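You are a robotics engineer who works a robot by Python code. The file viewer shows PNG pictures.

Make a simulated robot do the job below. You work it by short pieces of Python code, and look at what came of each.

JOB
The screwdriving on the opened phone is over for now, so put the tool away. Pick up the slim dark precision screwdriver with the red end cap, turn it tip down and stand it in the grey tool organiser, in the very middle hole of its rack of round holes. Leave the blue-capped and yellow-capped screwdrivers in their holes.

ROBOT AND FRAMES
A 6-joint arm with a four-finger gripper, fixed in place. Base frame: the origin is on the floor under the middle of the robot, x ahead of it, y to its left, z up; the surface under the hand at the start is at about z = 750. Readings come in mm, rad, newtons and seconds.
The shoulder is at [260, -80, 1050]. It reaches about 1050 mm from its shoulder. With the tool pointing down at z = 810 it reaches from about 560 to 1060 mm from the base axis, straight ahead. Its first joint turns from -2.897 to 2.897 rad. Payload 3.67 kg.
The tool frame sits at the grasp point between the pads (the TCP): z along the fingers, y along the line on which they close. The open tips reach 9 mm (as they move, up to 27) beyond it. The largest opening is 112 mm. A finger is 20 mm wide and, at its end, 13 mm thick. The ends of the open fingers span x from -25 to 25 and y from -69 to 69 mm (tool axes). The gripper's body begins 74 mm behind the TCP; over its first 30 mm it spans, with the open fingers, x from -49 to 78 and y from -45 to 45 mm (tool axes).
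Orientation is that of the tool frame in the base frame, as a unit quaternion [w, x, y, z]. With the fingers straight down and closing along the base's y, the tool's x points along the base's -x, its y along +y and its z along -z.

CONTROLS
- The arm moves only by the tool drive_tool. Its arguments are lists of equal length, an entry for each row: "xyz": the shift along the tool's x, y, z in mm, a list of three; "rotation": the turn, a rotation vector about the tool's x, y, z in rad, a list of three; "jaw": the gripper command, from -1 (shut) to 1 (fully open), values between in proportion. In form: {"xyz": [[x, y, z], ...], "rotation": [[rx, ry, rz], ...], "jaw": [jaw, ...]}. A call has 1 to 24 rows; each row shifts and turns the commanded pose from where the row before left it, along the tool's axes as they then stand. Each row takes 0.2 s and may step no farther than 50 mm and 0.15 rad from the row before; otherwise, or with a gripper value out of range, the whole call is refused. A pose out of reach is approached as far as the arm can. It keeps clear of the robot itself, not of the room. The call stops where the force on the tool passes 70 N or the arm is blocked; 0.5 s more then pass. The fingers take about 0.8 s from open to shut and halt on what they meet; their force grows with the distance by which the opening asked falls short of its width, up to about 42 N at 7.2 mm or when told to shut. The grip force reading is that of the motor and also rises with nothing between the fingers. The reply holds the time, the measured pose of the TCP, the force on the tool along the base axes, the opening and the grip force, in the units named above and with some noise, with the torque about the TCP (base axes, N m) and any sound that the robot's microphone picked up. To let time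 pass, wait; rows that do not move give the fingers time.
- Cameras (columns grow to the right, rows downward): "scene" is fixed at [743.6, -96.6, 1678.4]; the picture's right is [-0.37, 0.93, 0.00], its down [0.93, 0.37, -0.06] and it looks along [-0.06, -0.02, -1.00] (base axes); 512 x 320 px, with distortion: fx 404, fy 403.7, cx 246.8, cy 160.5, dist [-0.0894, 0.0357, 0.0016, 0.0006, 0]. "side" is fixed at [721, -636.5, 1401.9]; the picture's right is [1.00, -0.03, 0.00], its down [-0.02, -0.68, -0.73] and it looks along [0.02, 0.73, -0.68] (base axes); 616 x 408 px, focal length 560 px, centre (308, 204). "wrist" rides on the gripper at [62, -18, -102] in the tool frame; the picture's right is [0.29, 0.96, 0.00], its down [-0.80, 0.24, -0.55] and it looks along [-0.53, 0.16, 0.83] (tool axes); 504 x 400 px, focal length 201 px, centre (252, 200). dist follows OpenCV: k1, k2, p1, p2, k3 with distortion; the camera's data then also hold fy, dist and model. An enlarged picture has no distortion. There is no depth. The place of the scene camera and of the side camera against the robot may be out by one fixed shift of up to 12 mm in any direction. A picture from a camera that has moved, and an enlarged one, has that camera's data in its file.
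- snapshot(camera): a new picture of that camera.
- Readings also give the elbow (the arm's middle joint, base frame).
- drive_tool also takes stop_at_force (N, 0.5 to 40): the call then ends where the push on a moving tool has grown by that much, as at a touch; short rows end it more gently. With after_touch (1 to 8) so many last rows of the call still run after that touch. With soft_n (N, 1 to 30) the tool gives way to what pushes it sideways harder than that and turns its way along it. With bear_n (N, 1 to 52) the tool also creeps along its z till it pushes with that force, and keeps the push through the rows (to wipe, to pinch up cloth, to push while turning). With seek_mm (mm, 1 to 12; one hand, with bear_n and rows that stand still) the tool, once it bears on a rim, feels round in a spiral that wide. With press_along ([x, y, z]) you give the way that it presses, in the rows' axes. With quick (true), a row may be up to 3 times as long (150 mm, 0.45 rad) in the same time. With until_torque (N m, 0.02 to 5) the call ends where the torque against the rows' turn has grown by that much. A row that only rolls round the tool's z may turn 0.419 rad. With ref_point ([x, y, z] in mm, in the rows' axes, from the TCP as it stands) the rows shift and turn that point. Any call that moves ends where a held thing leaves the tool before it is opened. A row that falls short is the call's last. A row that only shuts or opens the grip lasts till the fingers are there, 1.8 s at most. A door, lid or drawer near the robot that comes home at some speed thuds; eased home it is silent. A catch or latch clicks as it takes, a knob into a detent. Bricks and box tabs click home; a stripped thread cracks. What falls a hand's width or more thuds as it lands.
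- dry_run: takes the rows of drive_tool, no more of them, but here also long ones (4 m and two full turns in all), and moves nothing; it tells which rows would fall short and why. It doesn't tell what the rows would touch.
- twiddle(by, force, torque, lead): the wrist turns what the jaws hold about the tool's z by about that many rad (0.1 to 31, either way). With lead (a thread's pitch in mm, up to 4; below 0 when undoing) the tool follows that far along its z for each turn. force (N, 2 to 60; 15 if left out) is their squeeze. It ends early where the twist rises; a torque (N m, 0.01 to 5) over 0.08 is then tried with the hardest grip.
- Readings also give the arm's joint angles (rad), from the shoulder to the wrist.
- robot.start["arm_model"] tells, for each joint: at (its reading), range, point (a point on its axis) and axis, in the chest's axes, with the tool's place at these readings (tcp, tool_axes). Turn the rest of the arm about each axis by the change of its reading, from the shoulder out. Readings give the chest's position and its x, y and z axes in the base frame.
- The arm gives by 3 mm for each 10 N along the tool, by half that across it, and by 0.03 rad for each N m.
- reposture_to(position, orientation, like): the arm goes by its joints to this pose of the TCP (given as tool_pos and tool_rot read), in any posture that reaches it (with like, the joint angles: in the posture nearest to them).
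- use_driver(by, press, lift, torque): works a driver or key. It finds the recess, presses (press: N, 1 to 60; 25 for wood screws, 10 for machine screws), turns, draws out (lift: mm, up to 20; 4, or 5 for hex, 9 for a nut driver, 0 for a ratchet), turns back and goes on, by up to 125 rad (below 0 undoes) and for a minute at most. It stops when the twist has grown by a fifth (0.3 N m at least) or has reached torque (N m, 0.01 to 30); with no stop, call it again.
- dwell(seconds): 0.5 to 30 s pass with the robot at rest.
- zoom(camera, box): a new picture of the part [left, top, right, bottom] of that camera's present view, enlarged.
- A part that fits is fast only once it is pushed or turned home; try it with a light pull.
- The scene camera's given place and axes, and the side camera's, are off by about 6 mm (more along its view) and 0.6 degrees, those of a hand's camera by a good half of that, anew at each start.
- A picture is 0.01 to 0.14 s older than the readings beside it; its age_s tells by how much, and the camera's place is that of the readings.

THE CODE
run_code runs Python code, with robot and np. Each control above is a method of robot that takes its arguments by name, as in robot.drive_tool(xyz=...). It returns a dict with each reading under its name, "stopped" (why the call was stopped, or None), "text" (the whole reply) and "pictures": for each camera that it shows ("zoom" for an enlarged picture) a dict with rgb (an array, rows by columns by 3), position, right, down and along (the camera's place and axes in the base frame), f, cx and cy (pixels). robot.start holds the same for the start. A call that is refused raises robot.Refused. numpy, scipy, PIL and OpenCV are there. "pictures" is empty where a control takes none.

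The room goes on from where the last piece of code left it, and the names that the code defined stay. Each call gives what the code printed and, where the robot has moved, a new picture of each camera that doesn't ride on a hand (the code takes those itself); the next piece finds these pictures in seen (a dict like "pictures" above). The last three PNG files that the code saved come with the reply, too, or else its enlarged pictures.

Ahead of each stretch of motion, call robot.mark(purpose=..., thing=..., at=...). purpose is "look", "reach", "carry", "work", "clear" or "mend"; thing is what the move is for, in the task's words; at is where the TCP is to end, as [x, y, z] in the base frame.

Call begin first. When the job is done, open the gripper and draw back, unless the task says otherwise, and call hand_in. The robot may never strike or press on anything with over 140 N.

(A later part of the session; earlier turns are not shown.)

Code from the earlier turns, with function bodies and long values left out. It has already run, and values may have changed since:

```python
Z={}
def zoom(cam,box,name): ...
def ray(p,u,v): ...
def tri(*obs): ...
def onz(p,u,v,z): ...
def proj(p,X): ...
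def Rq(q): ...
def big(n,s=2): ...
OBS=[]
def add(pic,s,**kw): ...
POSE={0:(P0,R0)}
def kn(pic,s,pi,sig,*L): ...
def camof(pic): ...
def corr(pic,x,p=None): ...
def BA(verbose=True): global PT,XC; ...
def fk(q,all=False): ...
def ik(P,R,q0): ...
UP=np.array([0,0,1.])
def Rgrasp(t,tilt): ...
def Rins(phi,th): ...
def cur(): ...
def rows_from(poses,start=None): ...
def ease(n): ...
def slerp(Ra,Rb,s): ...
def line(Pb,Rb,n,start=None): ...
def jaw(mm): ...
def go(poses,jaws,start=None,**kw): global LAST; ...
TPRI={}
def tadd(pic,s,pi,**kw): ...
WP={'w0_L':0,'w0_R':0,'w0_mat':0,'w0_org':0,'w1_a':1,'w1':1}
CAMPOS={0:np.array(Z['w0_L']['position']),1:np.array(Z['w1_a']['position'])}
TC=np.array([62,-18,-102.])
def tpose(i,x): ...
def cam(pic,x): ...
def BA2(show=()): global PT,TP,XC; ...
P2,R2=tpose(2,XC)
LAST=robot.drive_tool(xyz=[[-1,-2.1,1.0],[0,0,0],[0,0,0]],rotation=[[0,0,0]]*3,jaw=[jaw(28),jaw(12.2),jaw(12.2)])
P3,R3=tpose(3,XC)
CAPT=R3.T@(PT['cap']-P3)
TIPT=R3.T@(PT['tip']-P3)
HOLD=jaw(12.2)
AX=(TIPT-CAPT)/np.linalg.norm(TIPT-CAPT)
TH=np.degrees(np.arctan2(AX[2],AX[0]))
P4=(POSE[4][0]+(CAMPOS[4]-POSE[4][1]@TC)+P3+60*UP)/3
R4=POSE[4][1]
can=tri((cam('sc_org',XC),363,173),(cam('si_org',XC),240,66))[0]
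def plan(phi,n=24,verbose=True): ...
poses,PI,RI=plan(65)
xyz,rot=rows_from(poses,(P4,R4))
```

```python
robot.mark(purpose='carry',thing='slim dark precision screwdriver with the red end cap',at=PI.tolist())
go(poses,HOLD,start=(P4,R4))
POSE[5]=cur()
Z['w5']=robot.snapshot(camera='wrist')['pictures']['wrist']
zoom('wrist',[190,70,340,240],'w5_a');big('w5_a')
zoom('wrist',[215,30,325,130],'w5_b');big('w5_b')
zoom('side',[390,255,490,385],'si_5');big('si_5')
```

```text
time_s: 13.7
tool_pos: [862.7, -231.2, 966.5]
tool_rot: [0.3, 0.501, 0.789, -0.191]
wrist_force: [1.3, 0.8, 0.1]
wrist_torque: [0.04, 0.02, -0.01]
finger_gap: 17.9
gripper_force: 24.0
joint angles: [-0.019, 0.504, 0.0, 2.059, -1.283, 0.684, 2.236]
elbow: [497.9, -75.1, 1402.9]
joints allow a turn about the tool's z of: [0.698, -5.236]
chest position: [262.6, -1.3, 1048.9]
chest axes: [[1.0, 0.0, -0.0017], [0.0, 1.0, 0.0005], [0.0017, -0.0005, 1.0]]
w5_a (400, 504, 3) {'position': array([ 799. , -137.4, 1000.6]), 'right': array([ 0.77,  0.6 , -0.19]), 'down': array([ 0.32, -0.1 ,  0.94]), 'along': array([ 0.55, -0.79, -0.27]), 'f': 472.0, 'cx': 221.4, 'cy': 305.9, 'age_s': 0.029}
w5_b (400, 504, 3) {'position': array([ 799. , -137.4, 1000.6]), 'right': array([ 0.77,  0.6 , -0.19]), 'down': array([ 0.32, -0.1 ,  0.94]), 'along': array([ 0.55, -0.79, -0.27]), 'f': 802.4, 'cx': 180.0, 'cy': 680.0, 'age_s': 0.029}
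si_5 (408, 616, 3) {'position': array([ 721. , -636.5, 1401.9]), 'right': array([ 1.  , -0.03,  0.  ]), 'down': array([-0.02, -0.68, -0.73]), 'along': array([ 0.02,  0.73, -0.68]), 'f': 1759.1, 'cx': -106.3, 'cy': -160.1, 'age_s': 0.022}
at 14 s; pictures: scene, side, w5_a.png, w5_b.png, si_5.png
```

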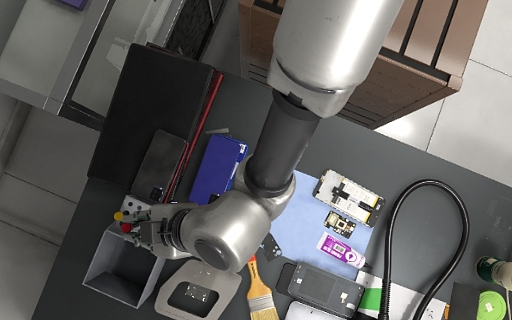

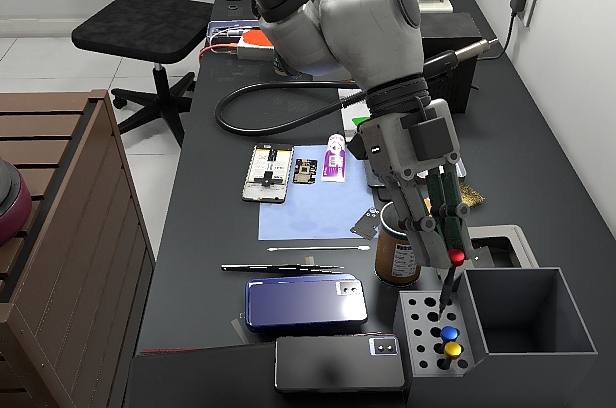

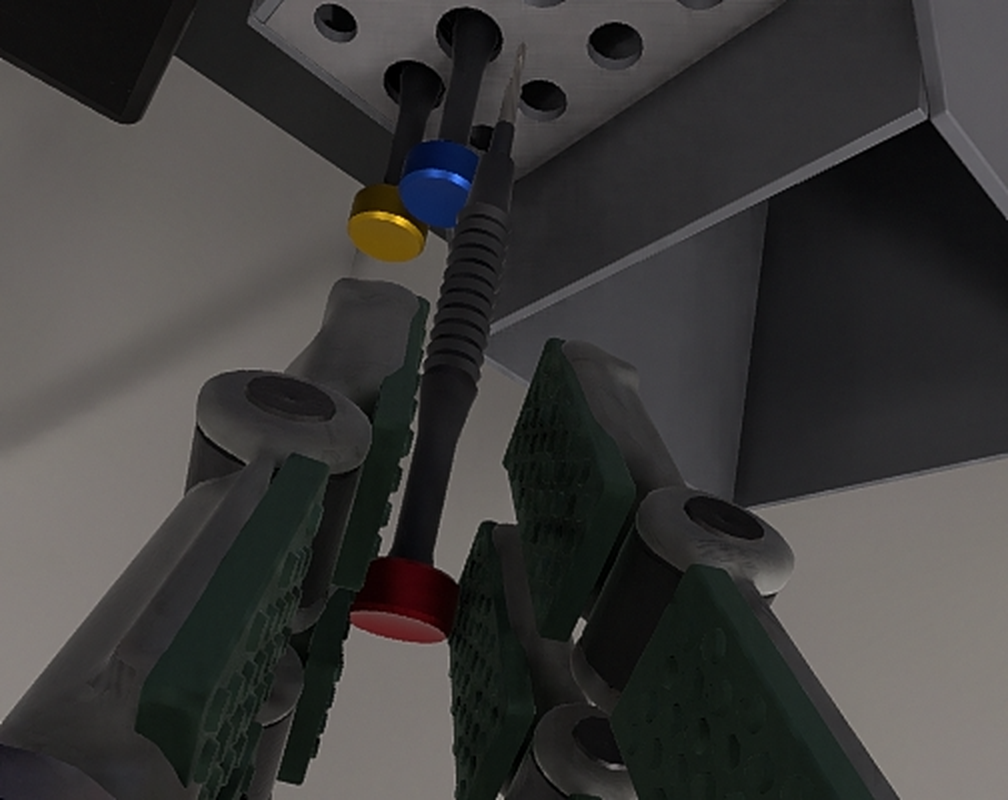

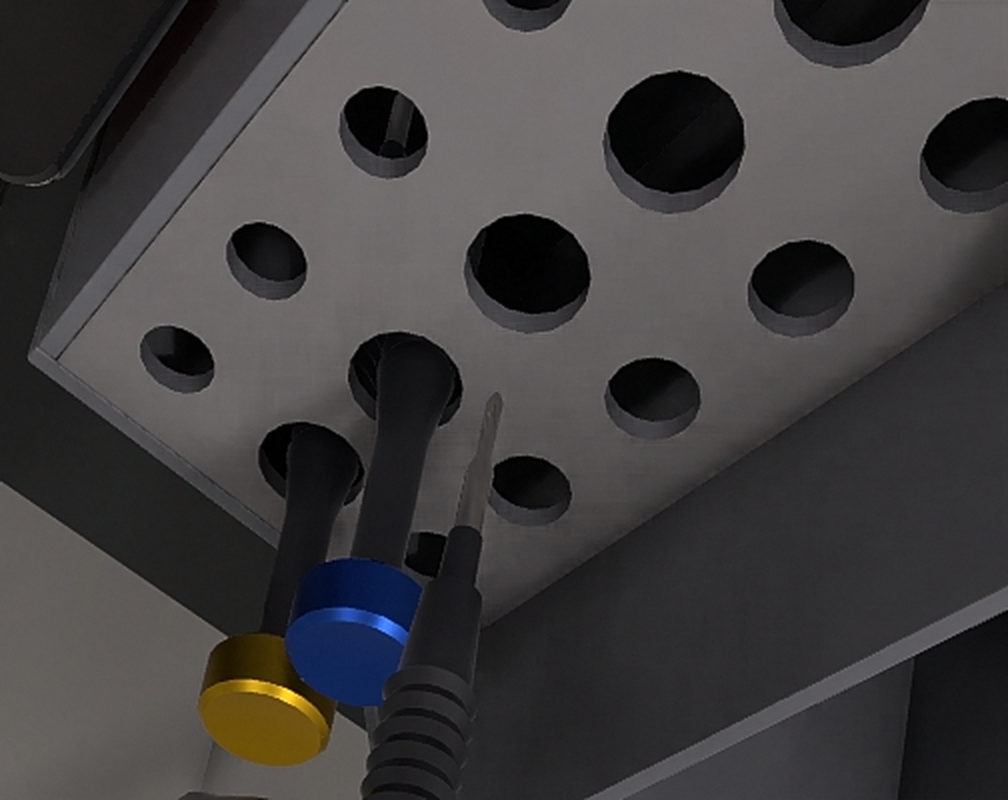

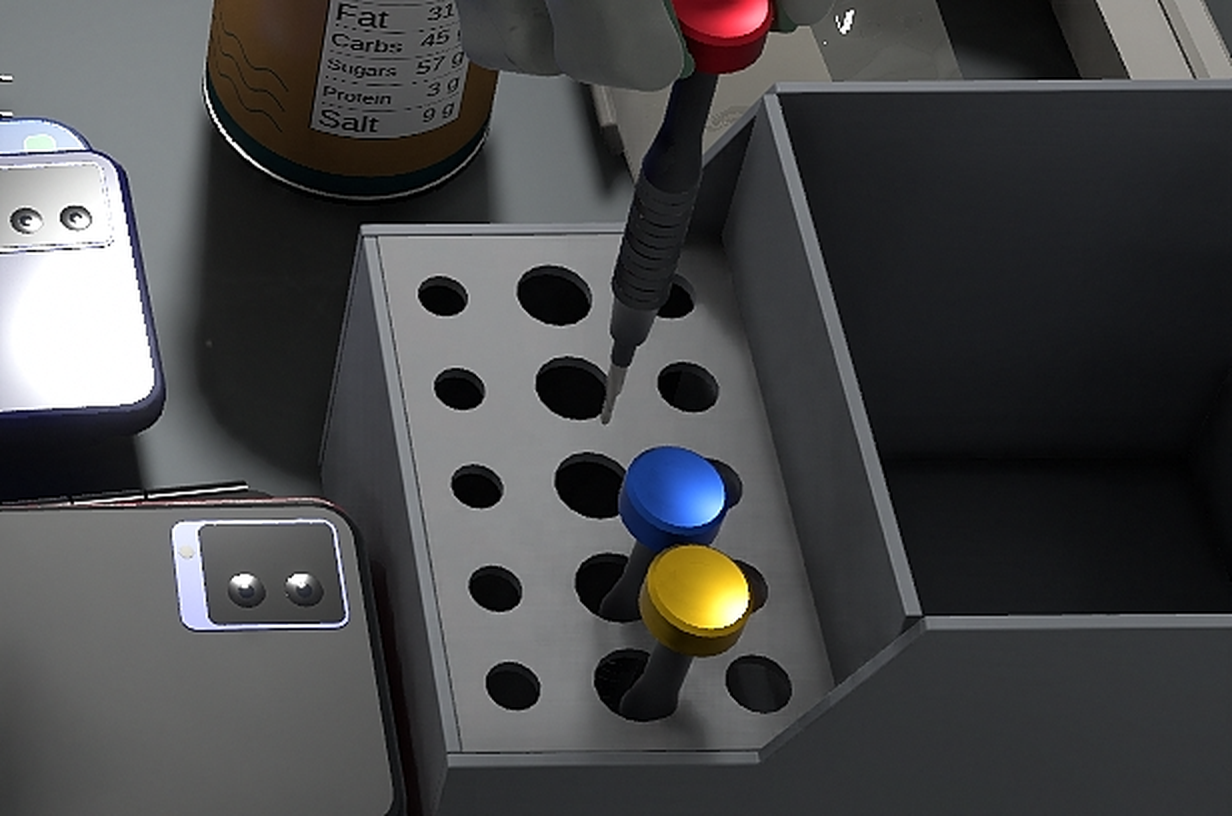

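```python
WP['w5_a']=WP['w5_b']=5;CAMPOS[5]=np.array(Z['w5_a']['position'])
add('w5_b',2,h7=(527.5,273),h6=(674,141),h2=(383.5,132),h3=(266.5,261),h4=(177,359),h9=(801,288),yellow=(264,727))
tadd('w5_b',2,5,T=(497,393),C=(467,528));tadd('si_5',2,5,T=(604,425),C=(620,364))
tadd('w4_a',2,4,T=(525,45),C=(507,124),K=(404,600));tadd('si_4',2,4,T=(195,563),C=(298,523))
TPRI['T']=(TIPT,np.array([1,1,1.]));TPRI['C']=(TIPT-19.7*AX,np.array([2,2,2.]));TPRI['K']=(CAPT*[1,0,1],np.array([.5,.3,.5]))
BA2(['h7','h6','h2','blue','yellow','o3','o4','d3'])
P5,R5=tpose(5,XC)
tip=P5+R5@TP['T'];capw=P5+R5@TP['K'];print('P5',P5,'tip',tip,'cap',capw,'tip-hole',tip-PT['h7'],'cap-hole',capw-PT['h7'])
c=cam('w5_b',XC);print('hole dia',np.linalg.norm(onz(c,465/2,270/2,PT['h7'][2])-onz(c,591/2,277/2,PT['h7'][2])))
print('lowest finger corner',P5+R5@np.array([25,0,27.]))
```

```text
[[2.4, -1.2, 6.1], [7.3, 3.7, -0.4], [-0.4, 0.6, 3.5], [-1.6, 1.9, 1.7], [-0.3, 2.0, 0.0], [-4.0, 1.2, -0.3], [-5.2, 3.4, -6.6], [0.6, -1.2, -0.4], [0.9, -1.3, -0.1], [0.8, 1.2, -0.4], [-0.9, 0.1, -0.1], [0.8, -0.1, -1.0], [-0.6, -1.0, -1.5], [0.7, -0.7, 0.4], [0.2, 0.4, -1.1], [0.4, -0.6, -0.5], [-0.4, 2.8, 0.5], [0.8, -0.6, -0.5], [-0.3, 0.2, 0.6]]
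rms 1.096178848307975
h7 [ 876.85 -258.4   831.97]
h6 [ 877.26 -236.56  831.81]
h2 [ 854.96 -258.18  831.93]
blue [ 880.19 -283.77  869.06]
yellow [ 880.17 -304.06  869.56]
o3 [ 913.76 -314.93  874.47]
o4 [ 842.8  -196.87  831.07]
d3 [692.9  -27.32 751.09]
C [42.46  0.01 91.17]
K [-19.66   0.07  21.89]
L1 [ 24.76 -21.28  27.27]
M1 [ 24.45 -16.58  27.7 ]
Q1 [25.27 16.59 27.02]
Q2 [ 4.84 16.69 27.15]
Q3 [-4.84 16.63 27.18]
Q4 [-25.01  16.85  26.87]
R1 [25.02 21.18 26.93]
R2 [ 4.95 20.95 26.42]
R3 [-4.88 20.93 26.66]
R4 [-25.24  21.15  26.69]
T [ 54.97   0.26 105.75]
[(('b2', 'w4_a'), array([-22.1,  -0.1])), (('Q1', 'si_2'), array([2.3, 1.5])), (('M1', 'si_2'), array([-1. , -2.2]))]
P5 [ 863.46 -231.77  965.98] tip [ 876.08 -258.11  850.43] cap [ 875.94 -258.2   962.69] tip-hole [-0.76  0.29 18.46] cap-hole [ -0.9    0.2  130.72]
hole dia 14.6170610144359
lowest finger corner [ 863.14 -231.11  929.19]
at 14 s; pictures: none, as the robot has not moved
```

```python
OBS[:]=[o for o in OBS if o[:2]!=('b2','w4_a')]
dxy=np.array([0.8,-0.25,0]);D=94.5
fr=[.06,.17,.32,.48,.64,.78,.89,.96,1]
poses=[(P5+dxy*min(1,s/0.17)-UP*D*s,R5) for s in fr]
robot.mark(purpose='carry',thing='slim dark precision screwdriver with the red end cap, into the middle hole of the grey tool organiser',at=poses[-1][0].tolist())
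go(poses,HOLD,start=(P5,R5),stop_at_force=4)
POSE[6]=cur();print(LAST['stopped'])
zoom('wrist',[180,80,350,250],'w6_a');big('w6_a')
zoom('side',[395,285,485,380],'si_6');big('si_6')
zoom('scene',[100,185,190,255],'sc_6');big('sc_6')
```

```text
time_s: 17.8
tool_pos: [864.5, -231.3, 872.6]
tool_rot: [0.3, 0.501, 0.789, -0.191]
wrist_force: [-0.5, 0.6, -0.1]
wrist_torque: [0.01, 0.02, 0.02]
finger_gap: 17.9
gripper_force: 25.0
joint angles: [0.014, 0.667, 0.0, 2.091, -1.555, 0.641, 2.543]
elbow: [555.2, -86.3, 1358.4]
joints allow a turn about the tool's z of: [0.349, -5.411]
chest position: [262.7, -1.3, 1048.9]
chest axes: [[1.0, 0.0, -0.0017], [0.0, 1.0, 0.0005], [0.0017, -0.0005, 1.0]]
None
w6_a (400, 504, 3) {'position': array([ 800.7, -136.6,  907.3]), 'right': array([ 0.77,  0.6 , -0.19]), 'down': array([ 0.31, -0.1 ,  0.94]), 'along': array([ 0.55, -0.79, -0.27]), 'f': 472.0, 'cx': 221.4, 'cy': 282.4, 'age_s': 0.042}
si_6 (408, 616, 3) {'position': array([ 721. , -636.5, 1401.9]), 'right': array([ 1.  , -0.03,  0.  ]), 'down': array([-0.02, -0.68, -0.73]), 'along': array([ 0.02,  0.73, -0.68]), 'f': 2407.1, 'cx': -258.9, 'cy': -347.9, 'age_s': 0.035}
sc_6 (320, 512, 3) {'position': array([ 743.6,  -96.6, 1678.4]), 'right': array([-0.37,  0.93,  0.  ]), 'down': array([ 0.93,  0.37, -0.06]), 'along': array([-0.06, -0.02, -1.  ]), 'f': 1810.6, 'cx': 717.8, 'cy': -110.1, 'age_s': 0.033}
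at 18 s; pictures: scene, side, w6_a.png, si_6.png, sc_6.png
```

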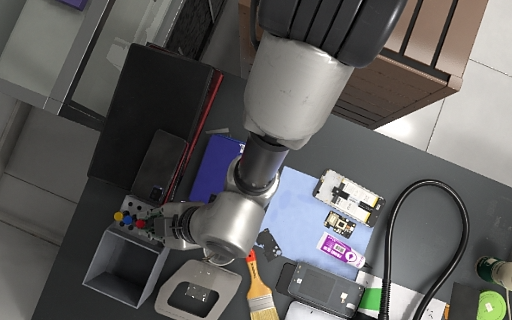

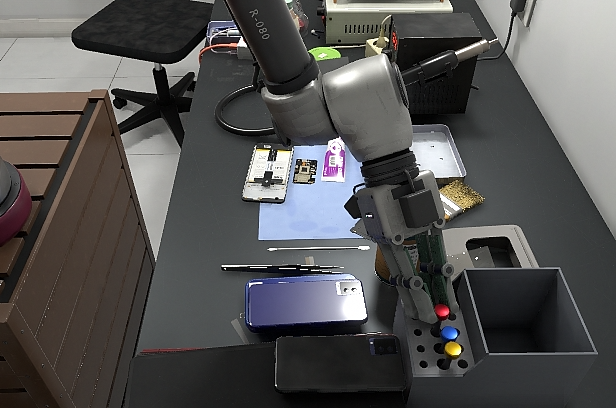

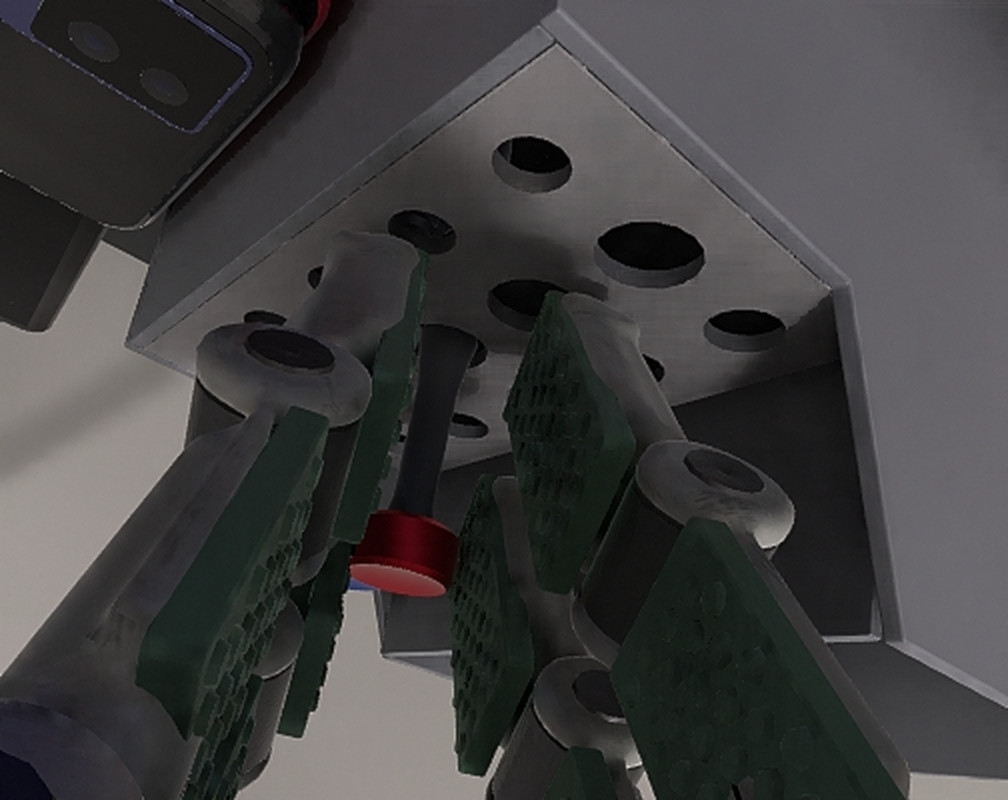

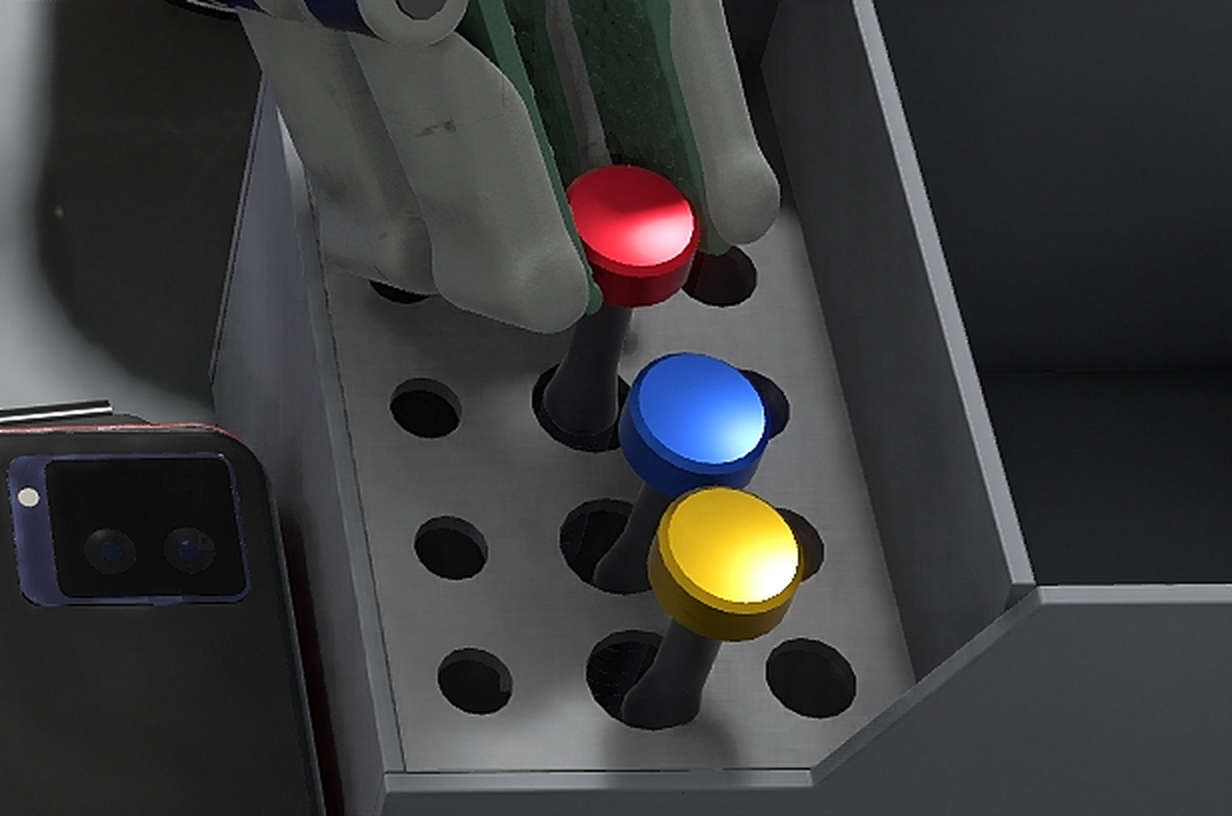

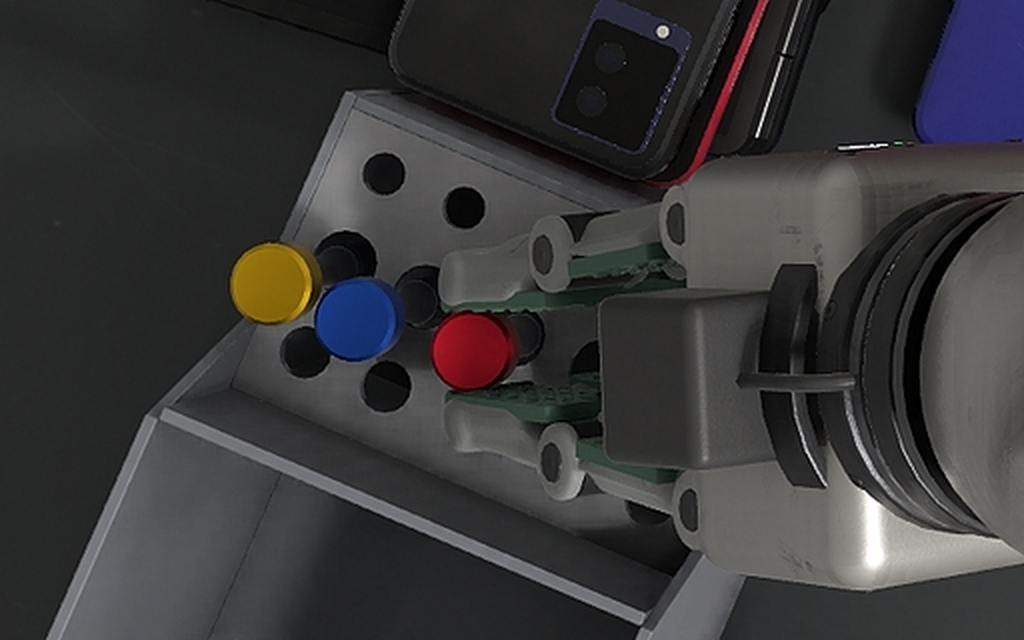

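```python
a,b=cam('sc_6',XC),cam('si_6',XC)
for n,u,v in [('red',(470,351),(631,216)),('blue',(357,320),(700,409)),('yellow',(270,284),(734,545))]:
    print(n,tri((a,u[0]/2,u[1]/2),(b,v[0]/2,v[1]/2)))
```

```text
red (array([ 876.37, -257.35,  873.91]), [0.08508008473763141, 0.0850800847377365])
blue (array([ 880.43, -283.87,  869.03]), [0.1255380873862057, 0.12553808738632624])
yellow (array([ 880.18, -304.3 ,  869.87]), [0.13475882450612847, 0.1347588245063177])
at 18 s; pictures: none, as the robot has not moved
```

```python
P6,R6=cur()
robot.mark(purpose='carry',thing='slim dark precision screwdriver with the red end cap, into the middle hole of the grey tool organiser',at=(P6-2.2*UP).tolist())
go([(P6-2.2*UP,R6)],HOLD,start=(P6,R6),stop_at_force=4)
P7=P6-2.2*UP
back=-R6[:,2]
PE=P7+back*85+UP*60
c1=P7+back*60
poses=[(P7,R6)]*3+[((1-s)**2*P7+2*s*(1-s)*c1+s*s*PE,R6) for s in ease(8)]
robot.mark(purpose='clear',thing='slim dark precision screwdriver with the red end cap',at=PE.tolist())
go(poses,jaw(32),start=(P7,R6))
zoom('wrist',[200,10,340,140],'w8');big('w8')
zoom('side',[395,285,485,380],'si_8');big('si_8')
zoom('scene',[100,185,190,255],'sc_8');big('sc_8')
```

```text
time_s: 18.4
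tool_pos: [862.9, -230.5, 870.0]
tool_rot: [0.3, 0.501, 0.789, -0.191]
wrist_force: [-0.5, -0.2, -1.0]
wrist_torque: [0.01, -0.02, 0.01]
finger_gap: 17.9
gripper_force: 24.5
joint angles: [0.014, 0.67, 0.0, 2.093, -1.564, 0.641, 2.552]
elbow: [555.5, -83.5, 1359.9]
joints allow a turn about the tool's z of: [0.349, -5.585]
chest position: [262.7, -1.3, 1048.9]
chest axes: [[1.0, 0.0, -0.0017], [0.0, 1.0, 0.0005], [0.0017, -0.0005, 1.0]]
time_s: 21.4
tool_pos: [840.8, -179.6, 993.0]
tool_rot: [0.299, 0.5, 0.79, -0.191]
wrist_force: [-0.3, -0.5, 0.8]
wrist_torque: [0.03, -0.01, -0.01]
finger_gap: 31.7
gripper_force: 0.0
joint angles: [-0.136, 0.426, 0.0, 2.101, -1.169, 0.757, 2.213]
elbow: [463.7, -49.6, 1420.2]
joints allow a turn about the tool's z of: [0.698, -5.236]
chest position: [262.6, -1.1, 1048.9]
chest axes: [[1.0, 0.0, -0.0016], [0.0, 1.0, 0.0003], [0.0016, -0.0003, 1.0]]
w8 (400, 504, 3) {'position': array([ 776.6,  -84.9, 1029.2]), 'right': array([ 0.77,  0.6 , -0.19]), 'down': array([ 0.32, -0.11,  0.94]), 'along': array([ 0.55, -0.79, -0.27]), 'f': 617.2, 'cx': 196.6, 'cy': 584.6, 'age_s': 0.025}
si_8 (408, 616, 3) {'position': array([ 721. , -636.5, 1401.9]), 'right': array([ 1.  , -0.03,  0.  ]), 'down': array([-0.02, -0.68, -0.73]), 'along': array([ 0.02,  0.73, -0.68]), 'f': 2407.1, 'cx': -258.9, 'cy': -347.9, 'age_s': 0.018}
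sc_8 (320, 512, 3) {'position': array([ 743.6,  -96.6, 1678.4]), 'right': array([-0.37,  0.93,  0.  ]), 'down': array([ 0.93,  0.37, -0.06]), 'along': array([-0.06, -0.02, -1.  ]), 'f': 1810.6, 'cx': 717.8, 'cy': -110.1, 'age_s': 0.049}
at 21 s; pictures: scene, side, w8.png, si_8.png, sc_8.png
```

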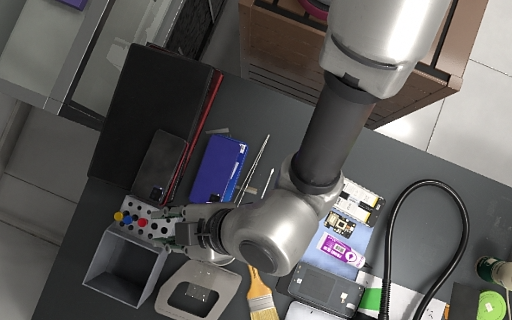

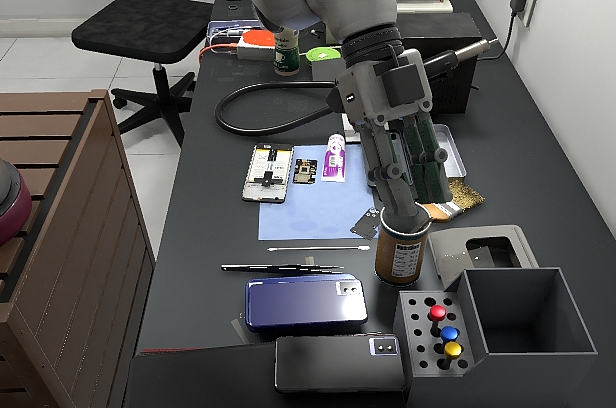

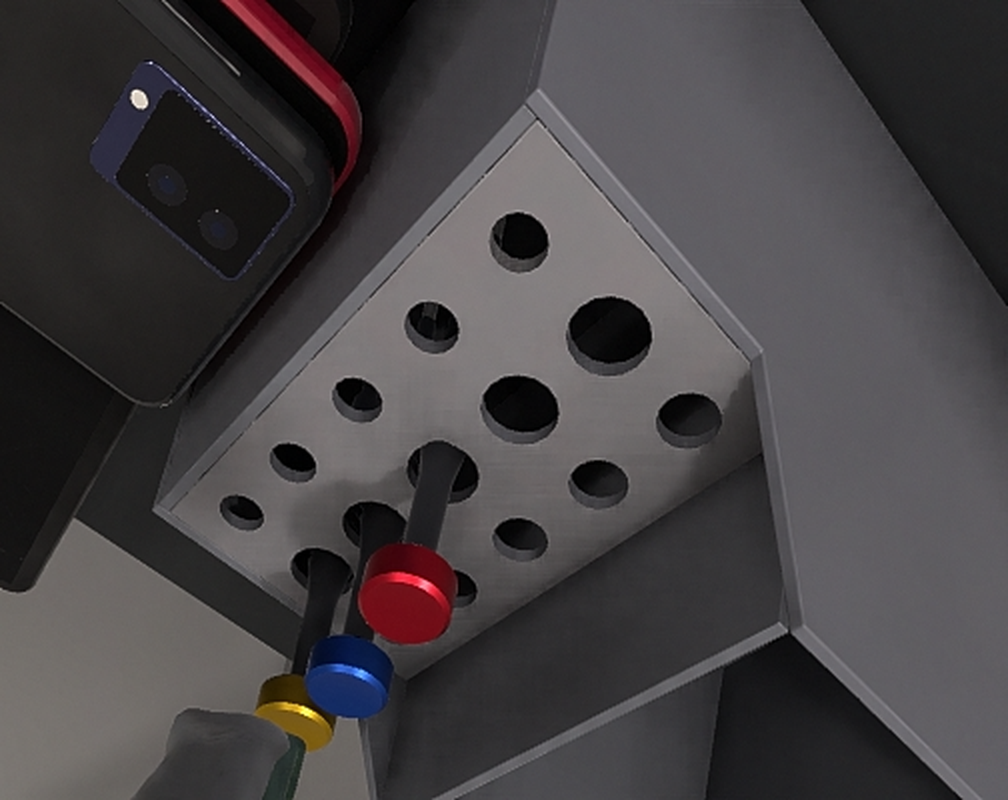

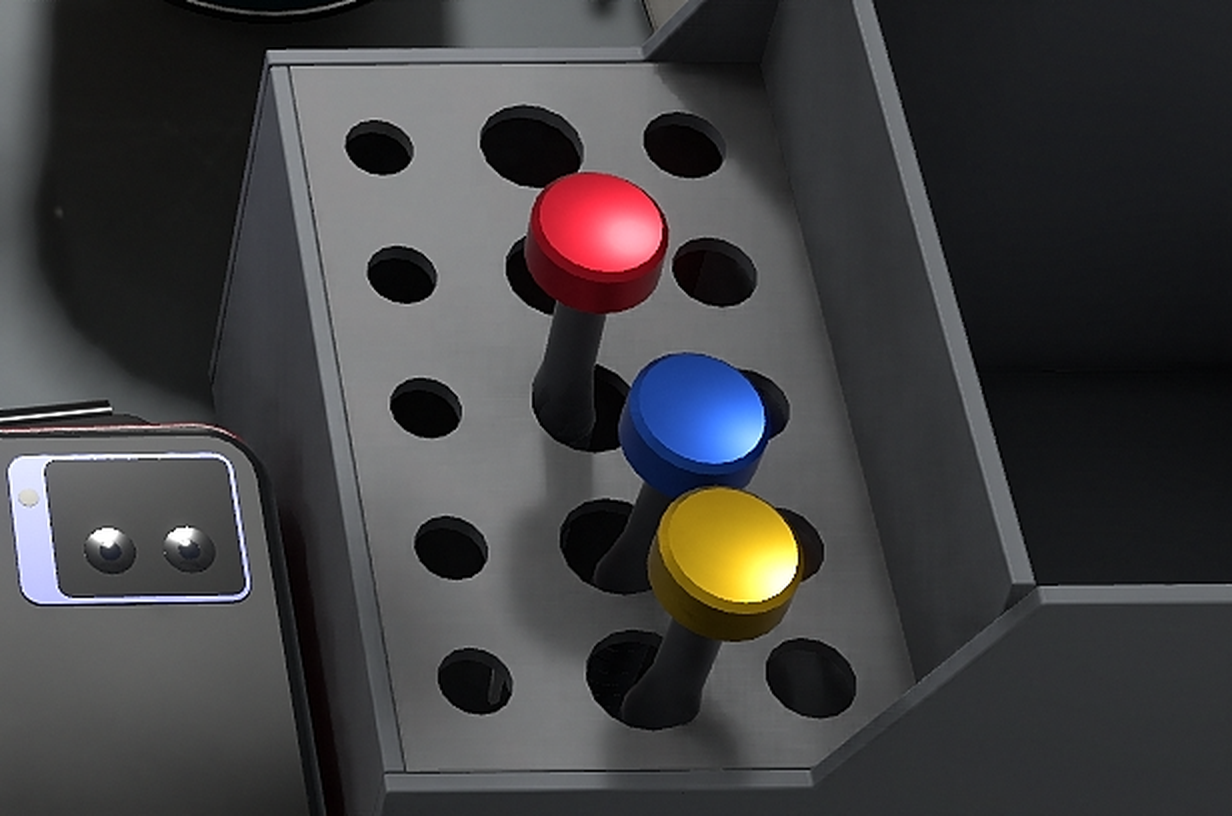

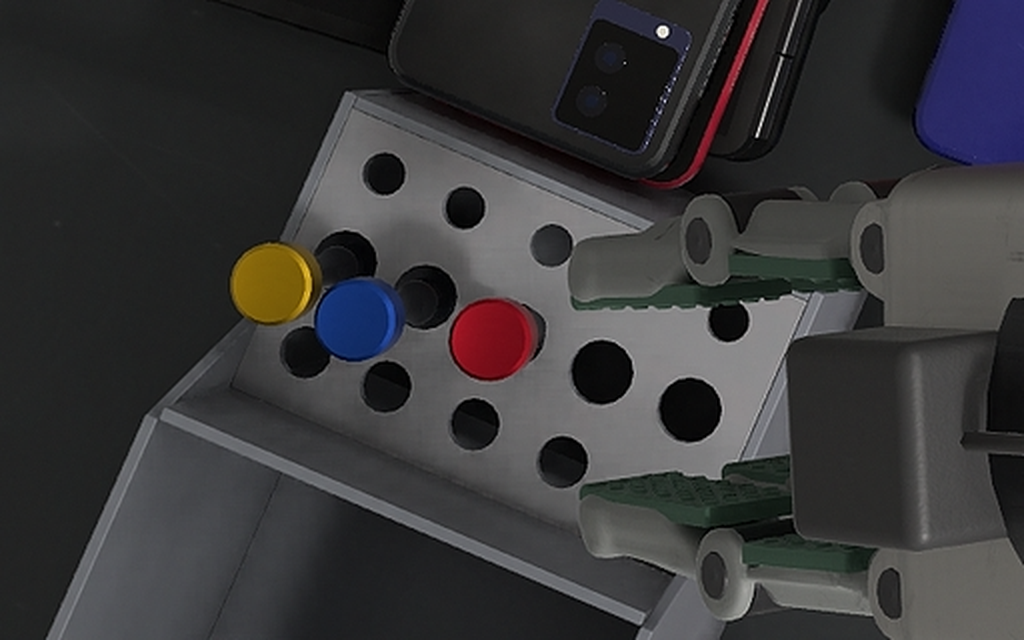

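```python
a,b=cam('sc_8',XC),cam('si_8',XC)
for n,u,v in [('red',(489,340),(600,223)),('blue',(357,320),(700,409)),('yellow',(270,284),(734,545))]:
    print(n,tri((a,u[0]/2,u[1]/2),(b,v[0]/2,v[1]/2)))
print('middle hole',PT['h7'])
```

```text
red (array([ 873.38, -255.31,  869.69]), [0.09732017017121414, 0.09732017017101209])
blue (array([ 880.43, -283.87,  869.03]), [0.1255380873862057, 0.12553808738632624])
yellow (array([ 880.18, -304.3 ,  869.87]), [0.13475882450612847, 0.1347588245063177])
middle hole [ 876.85 -258.4   831.97]
at 21 s; pictures: none, as the robot has not moved
```

Request:
hand_in()

```text
Handed in.
```

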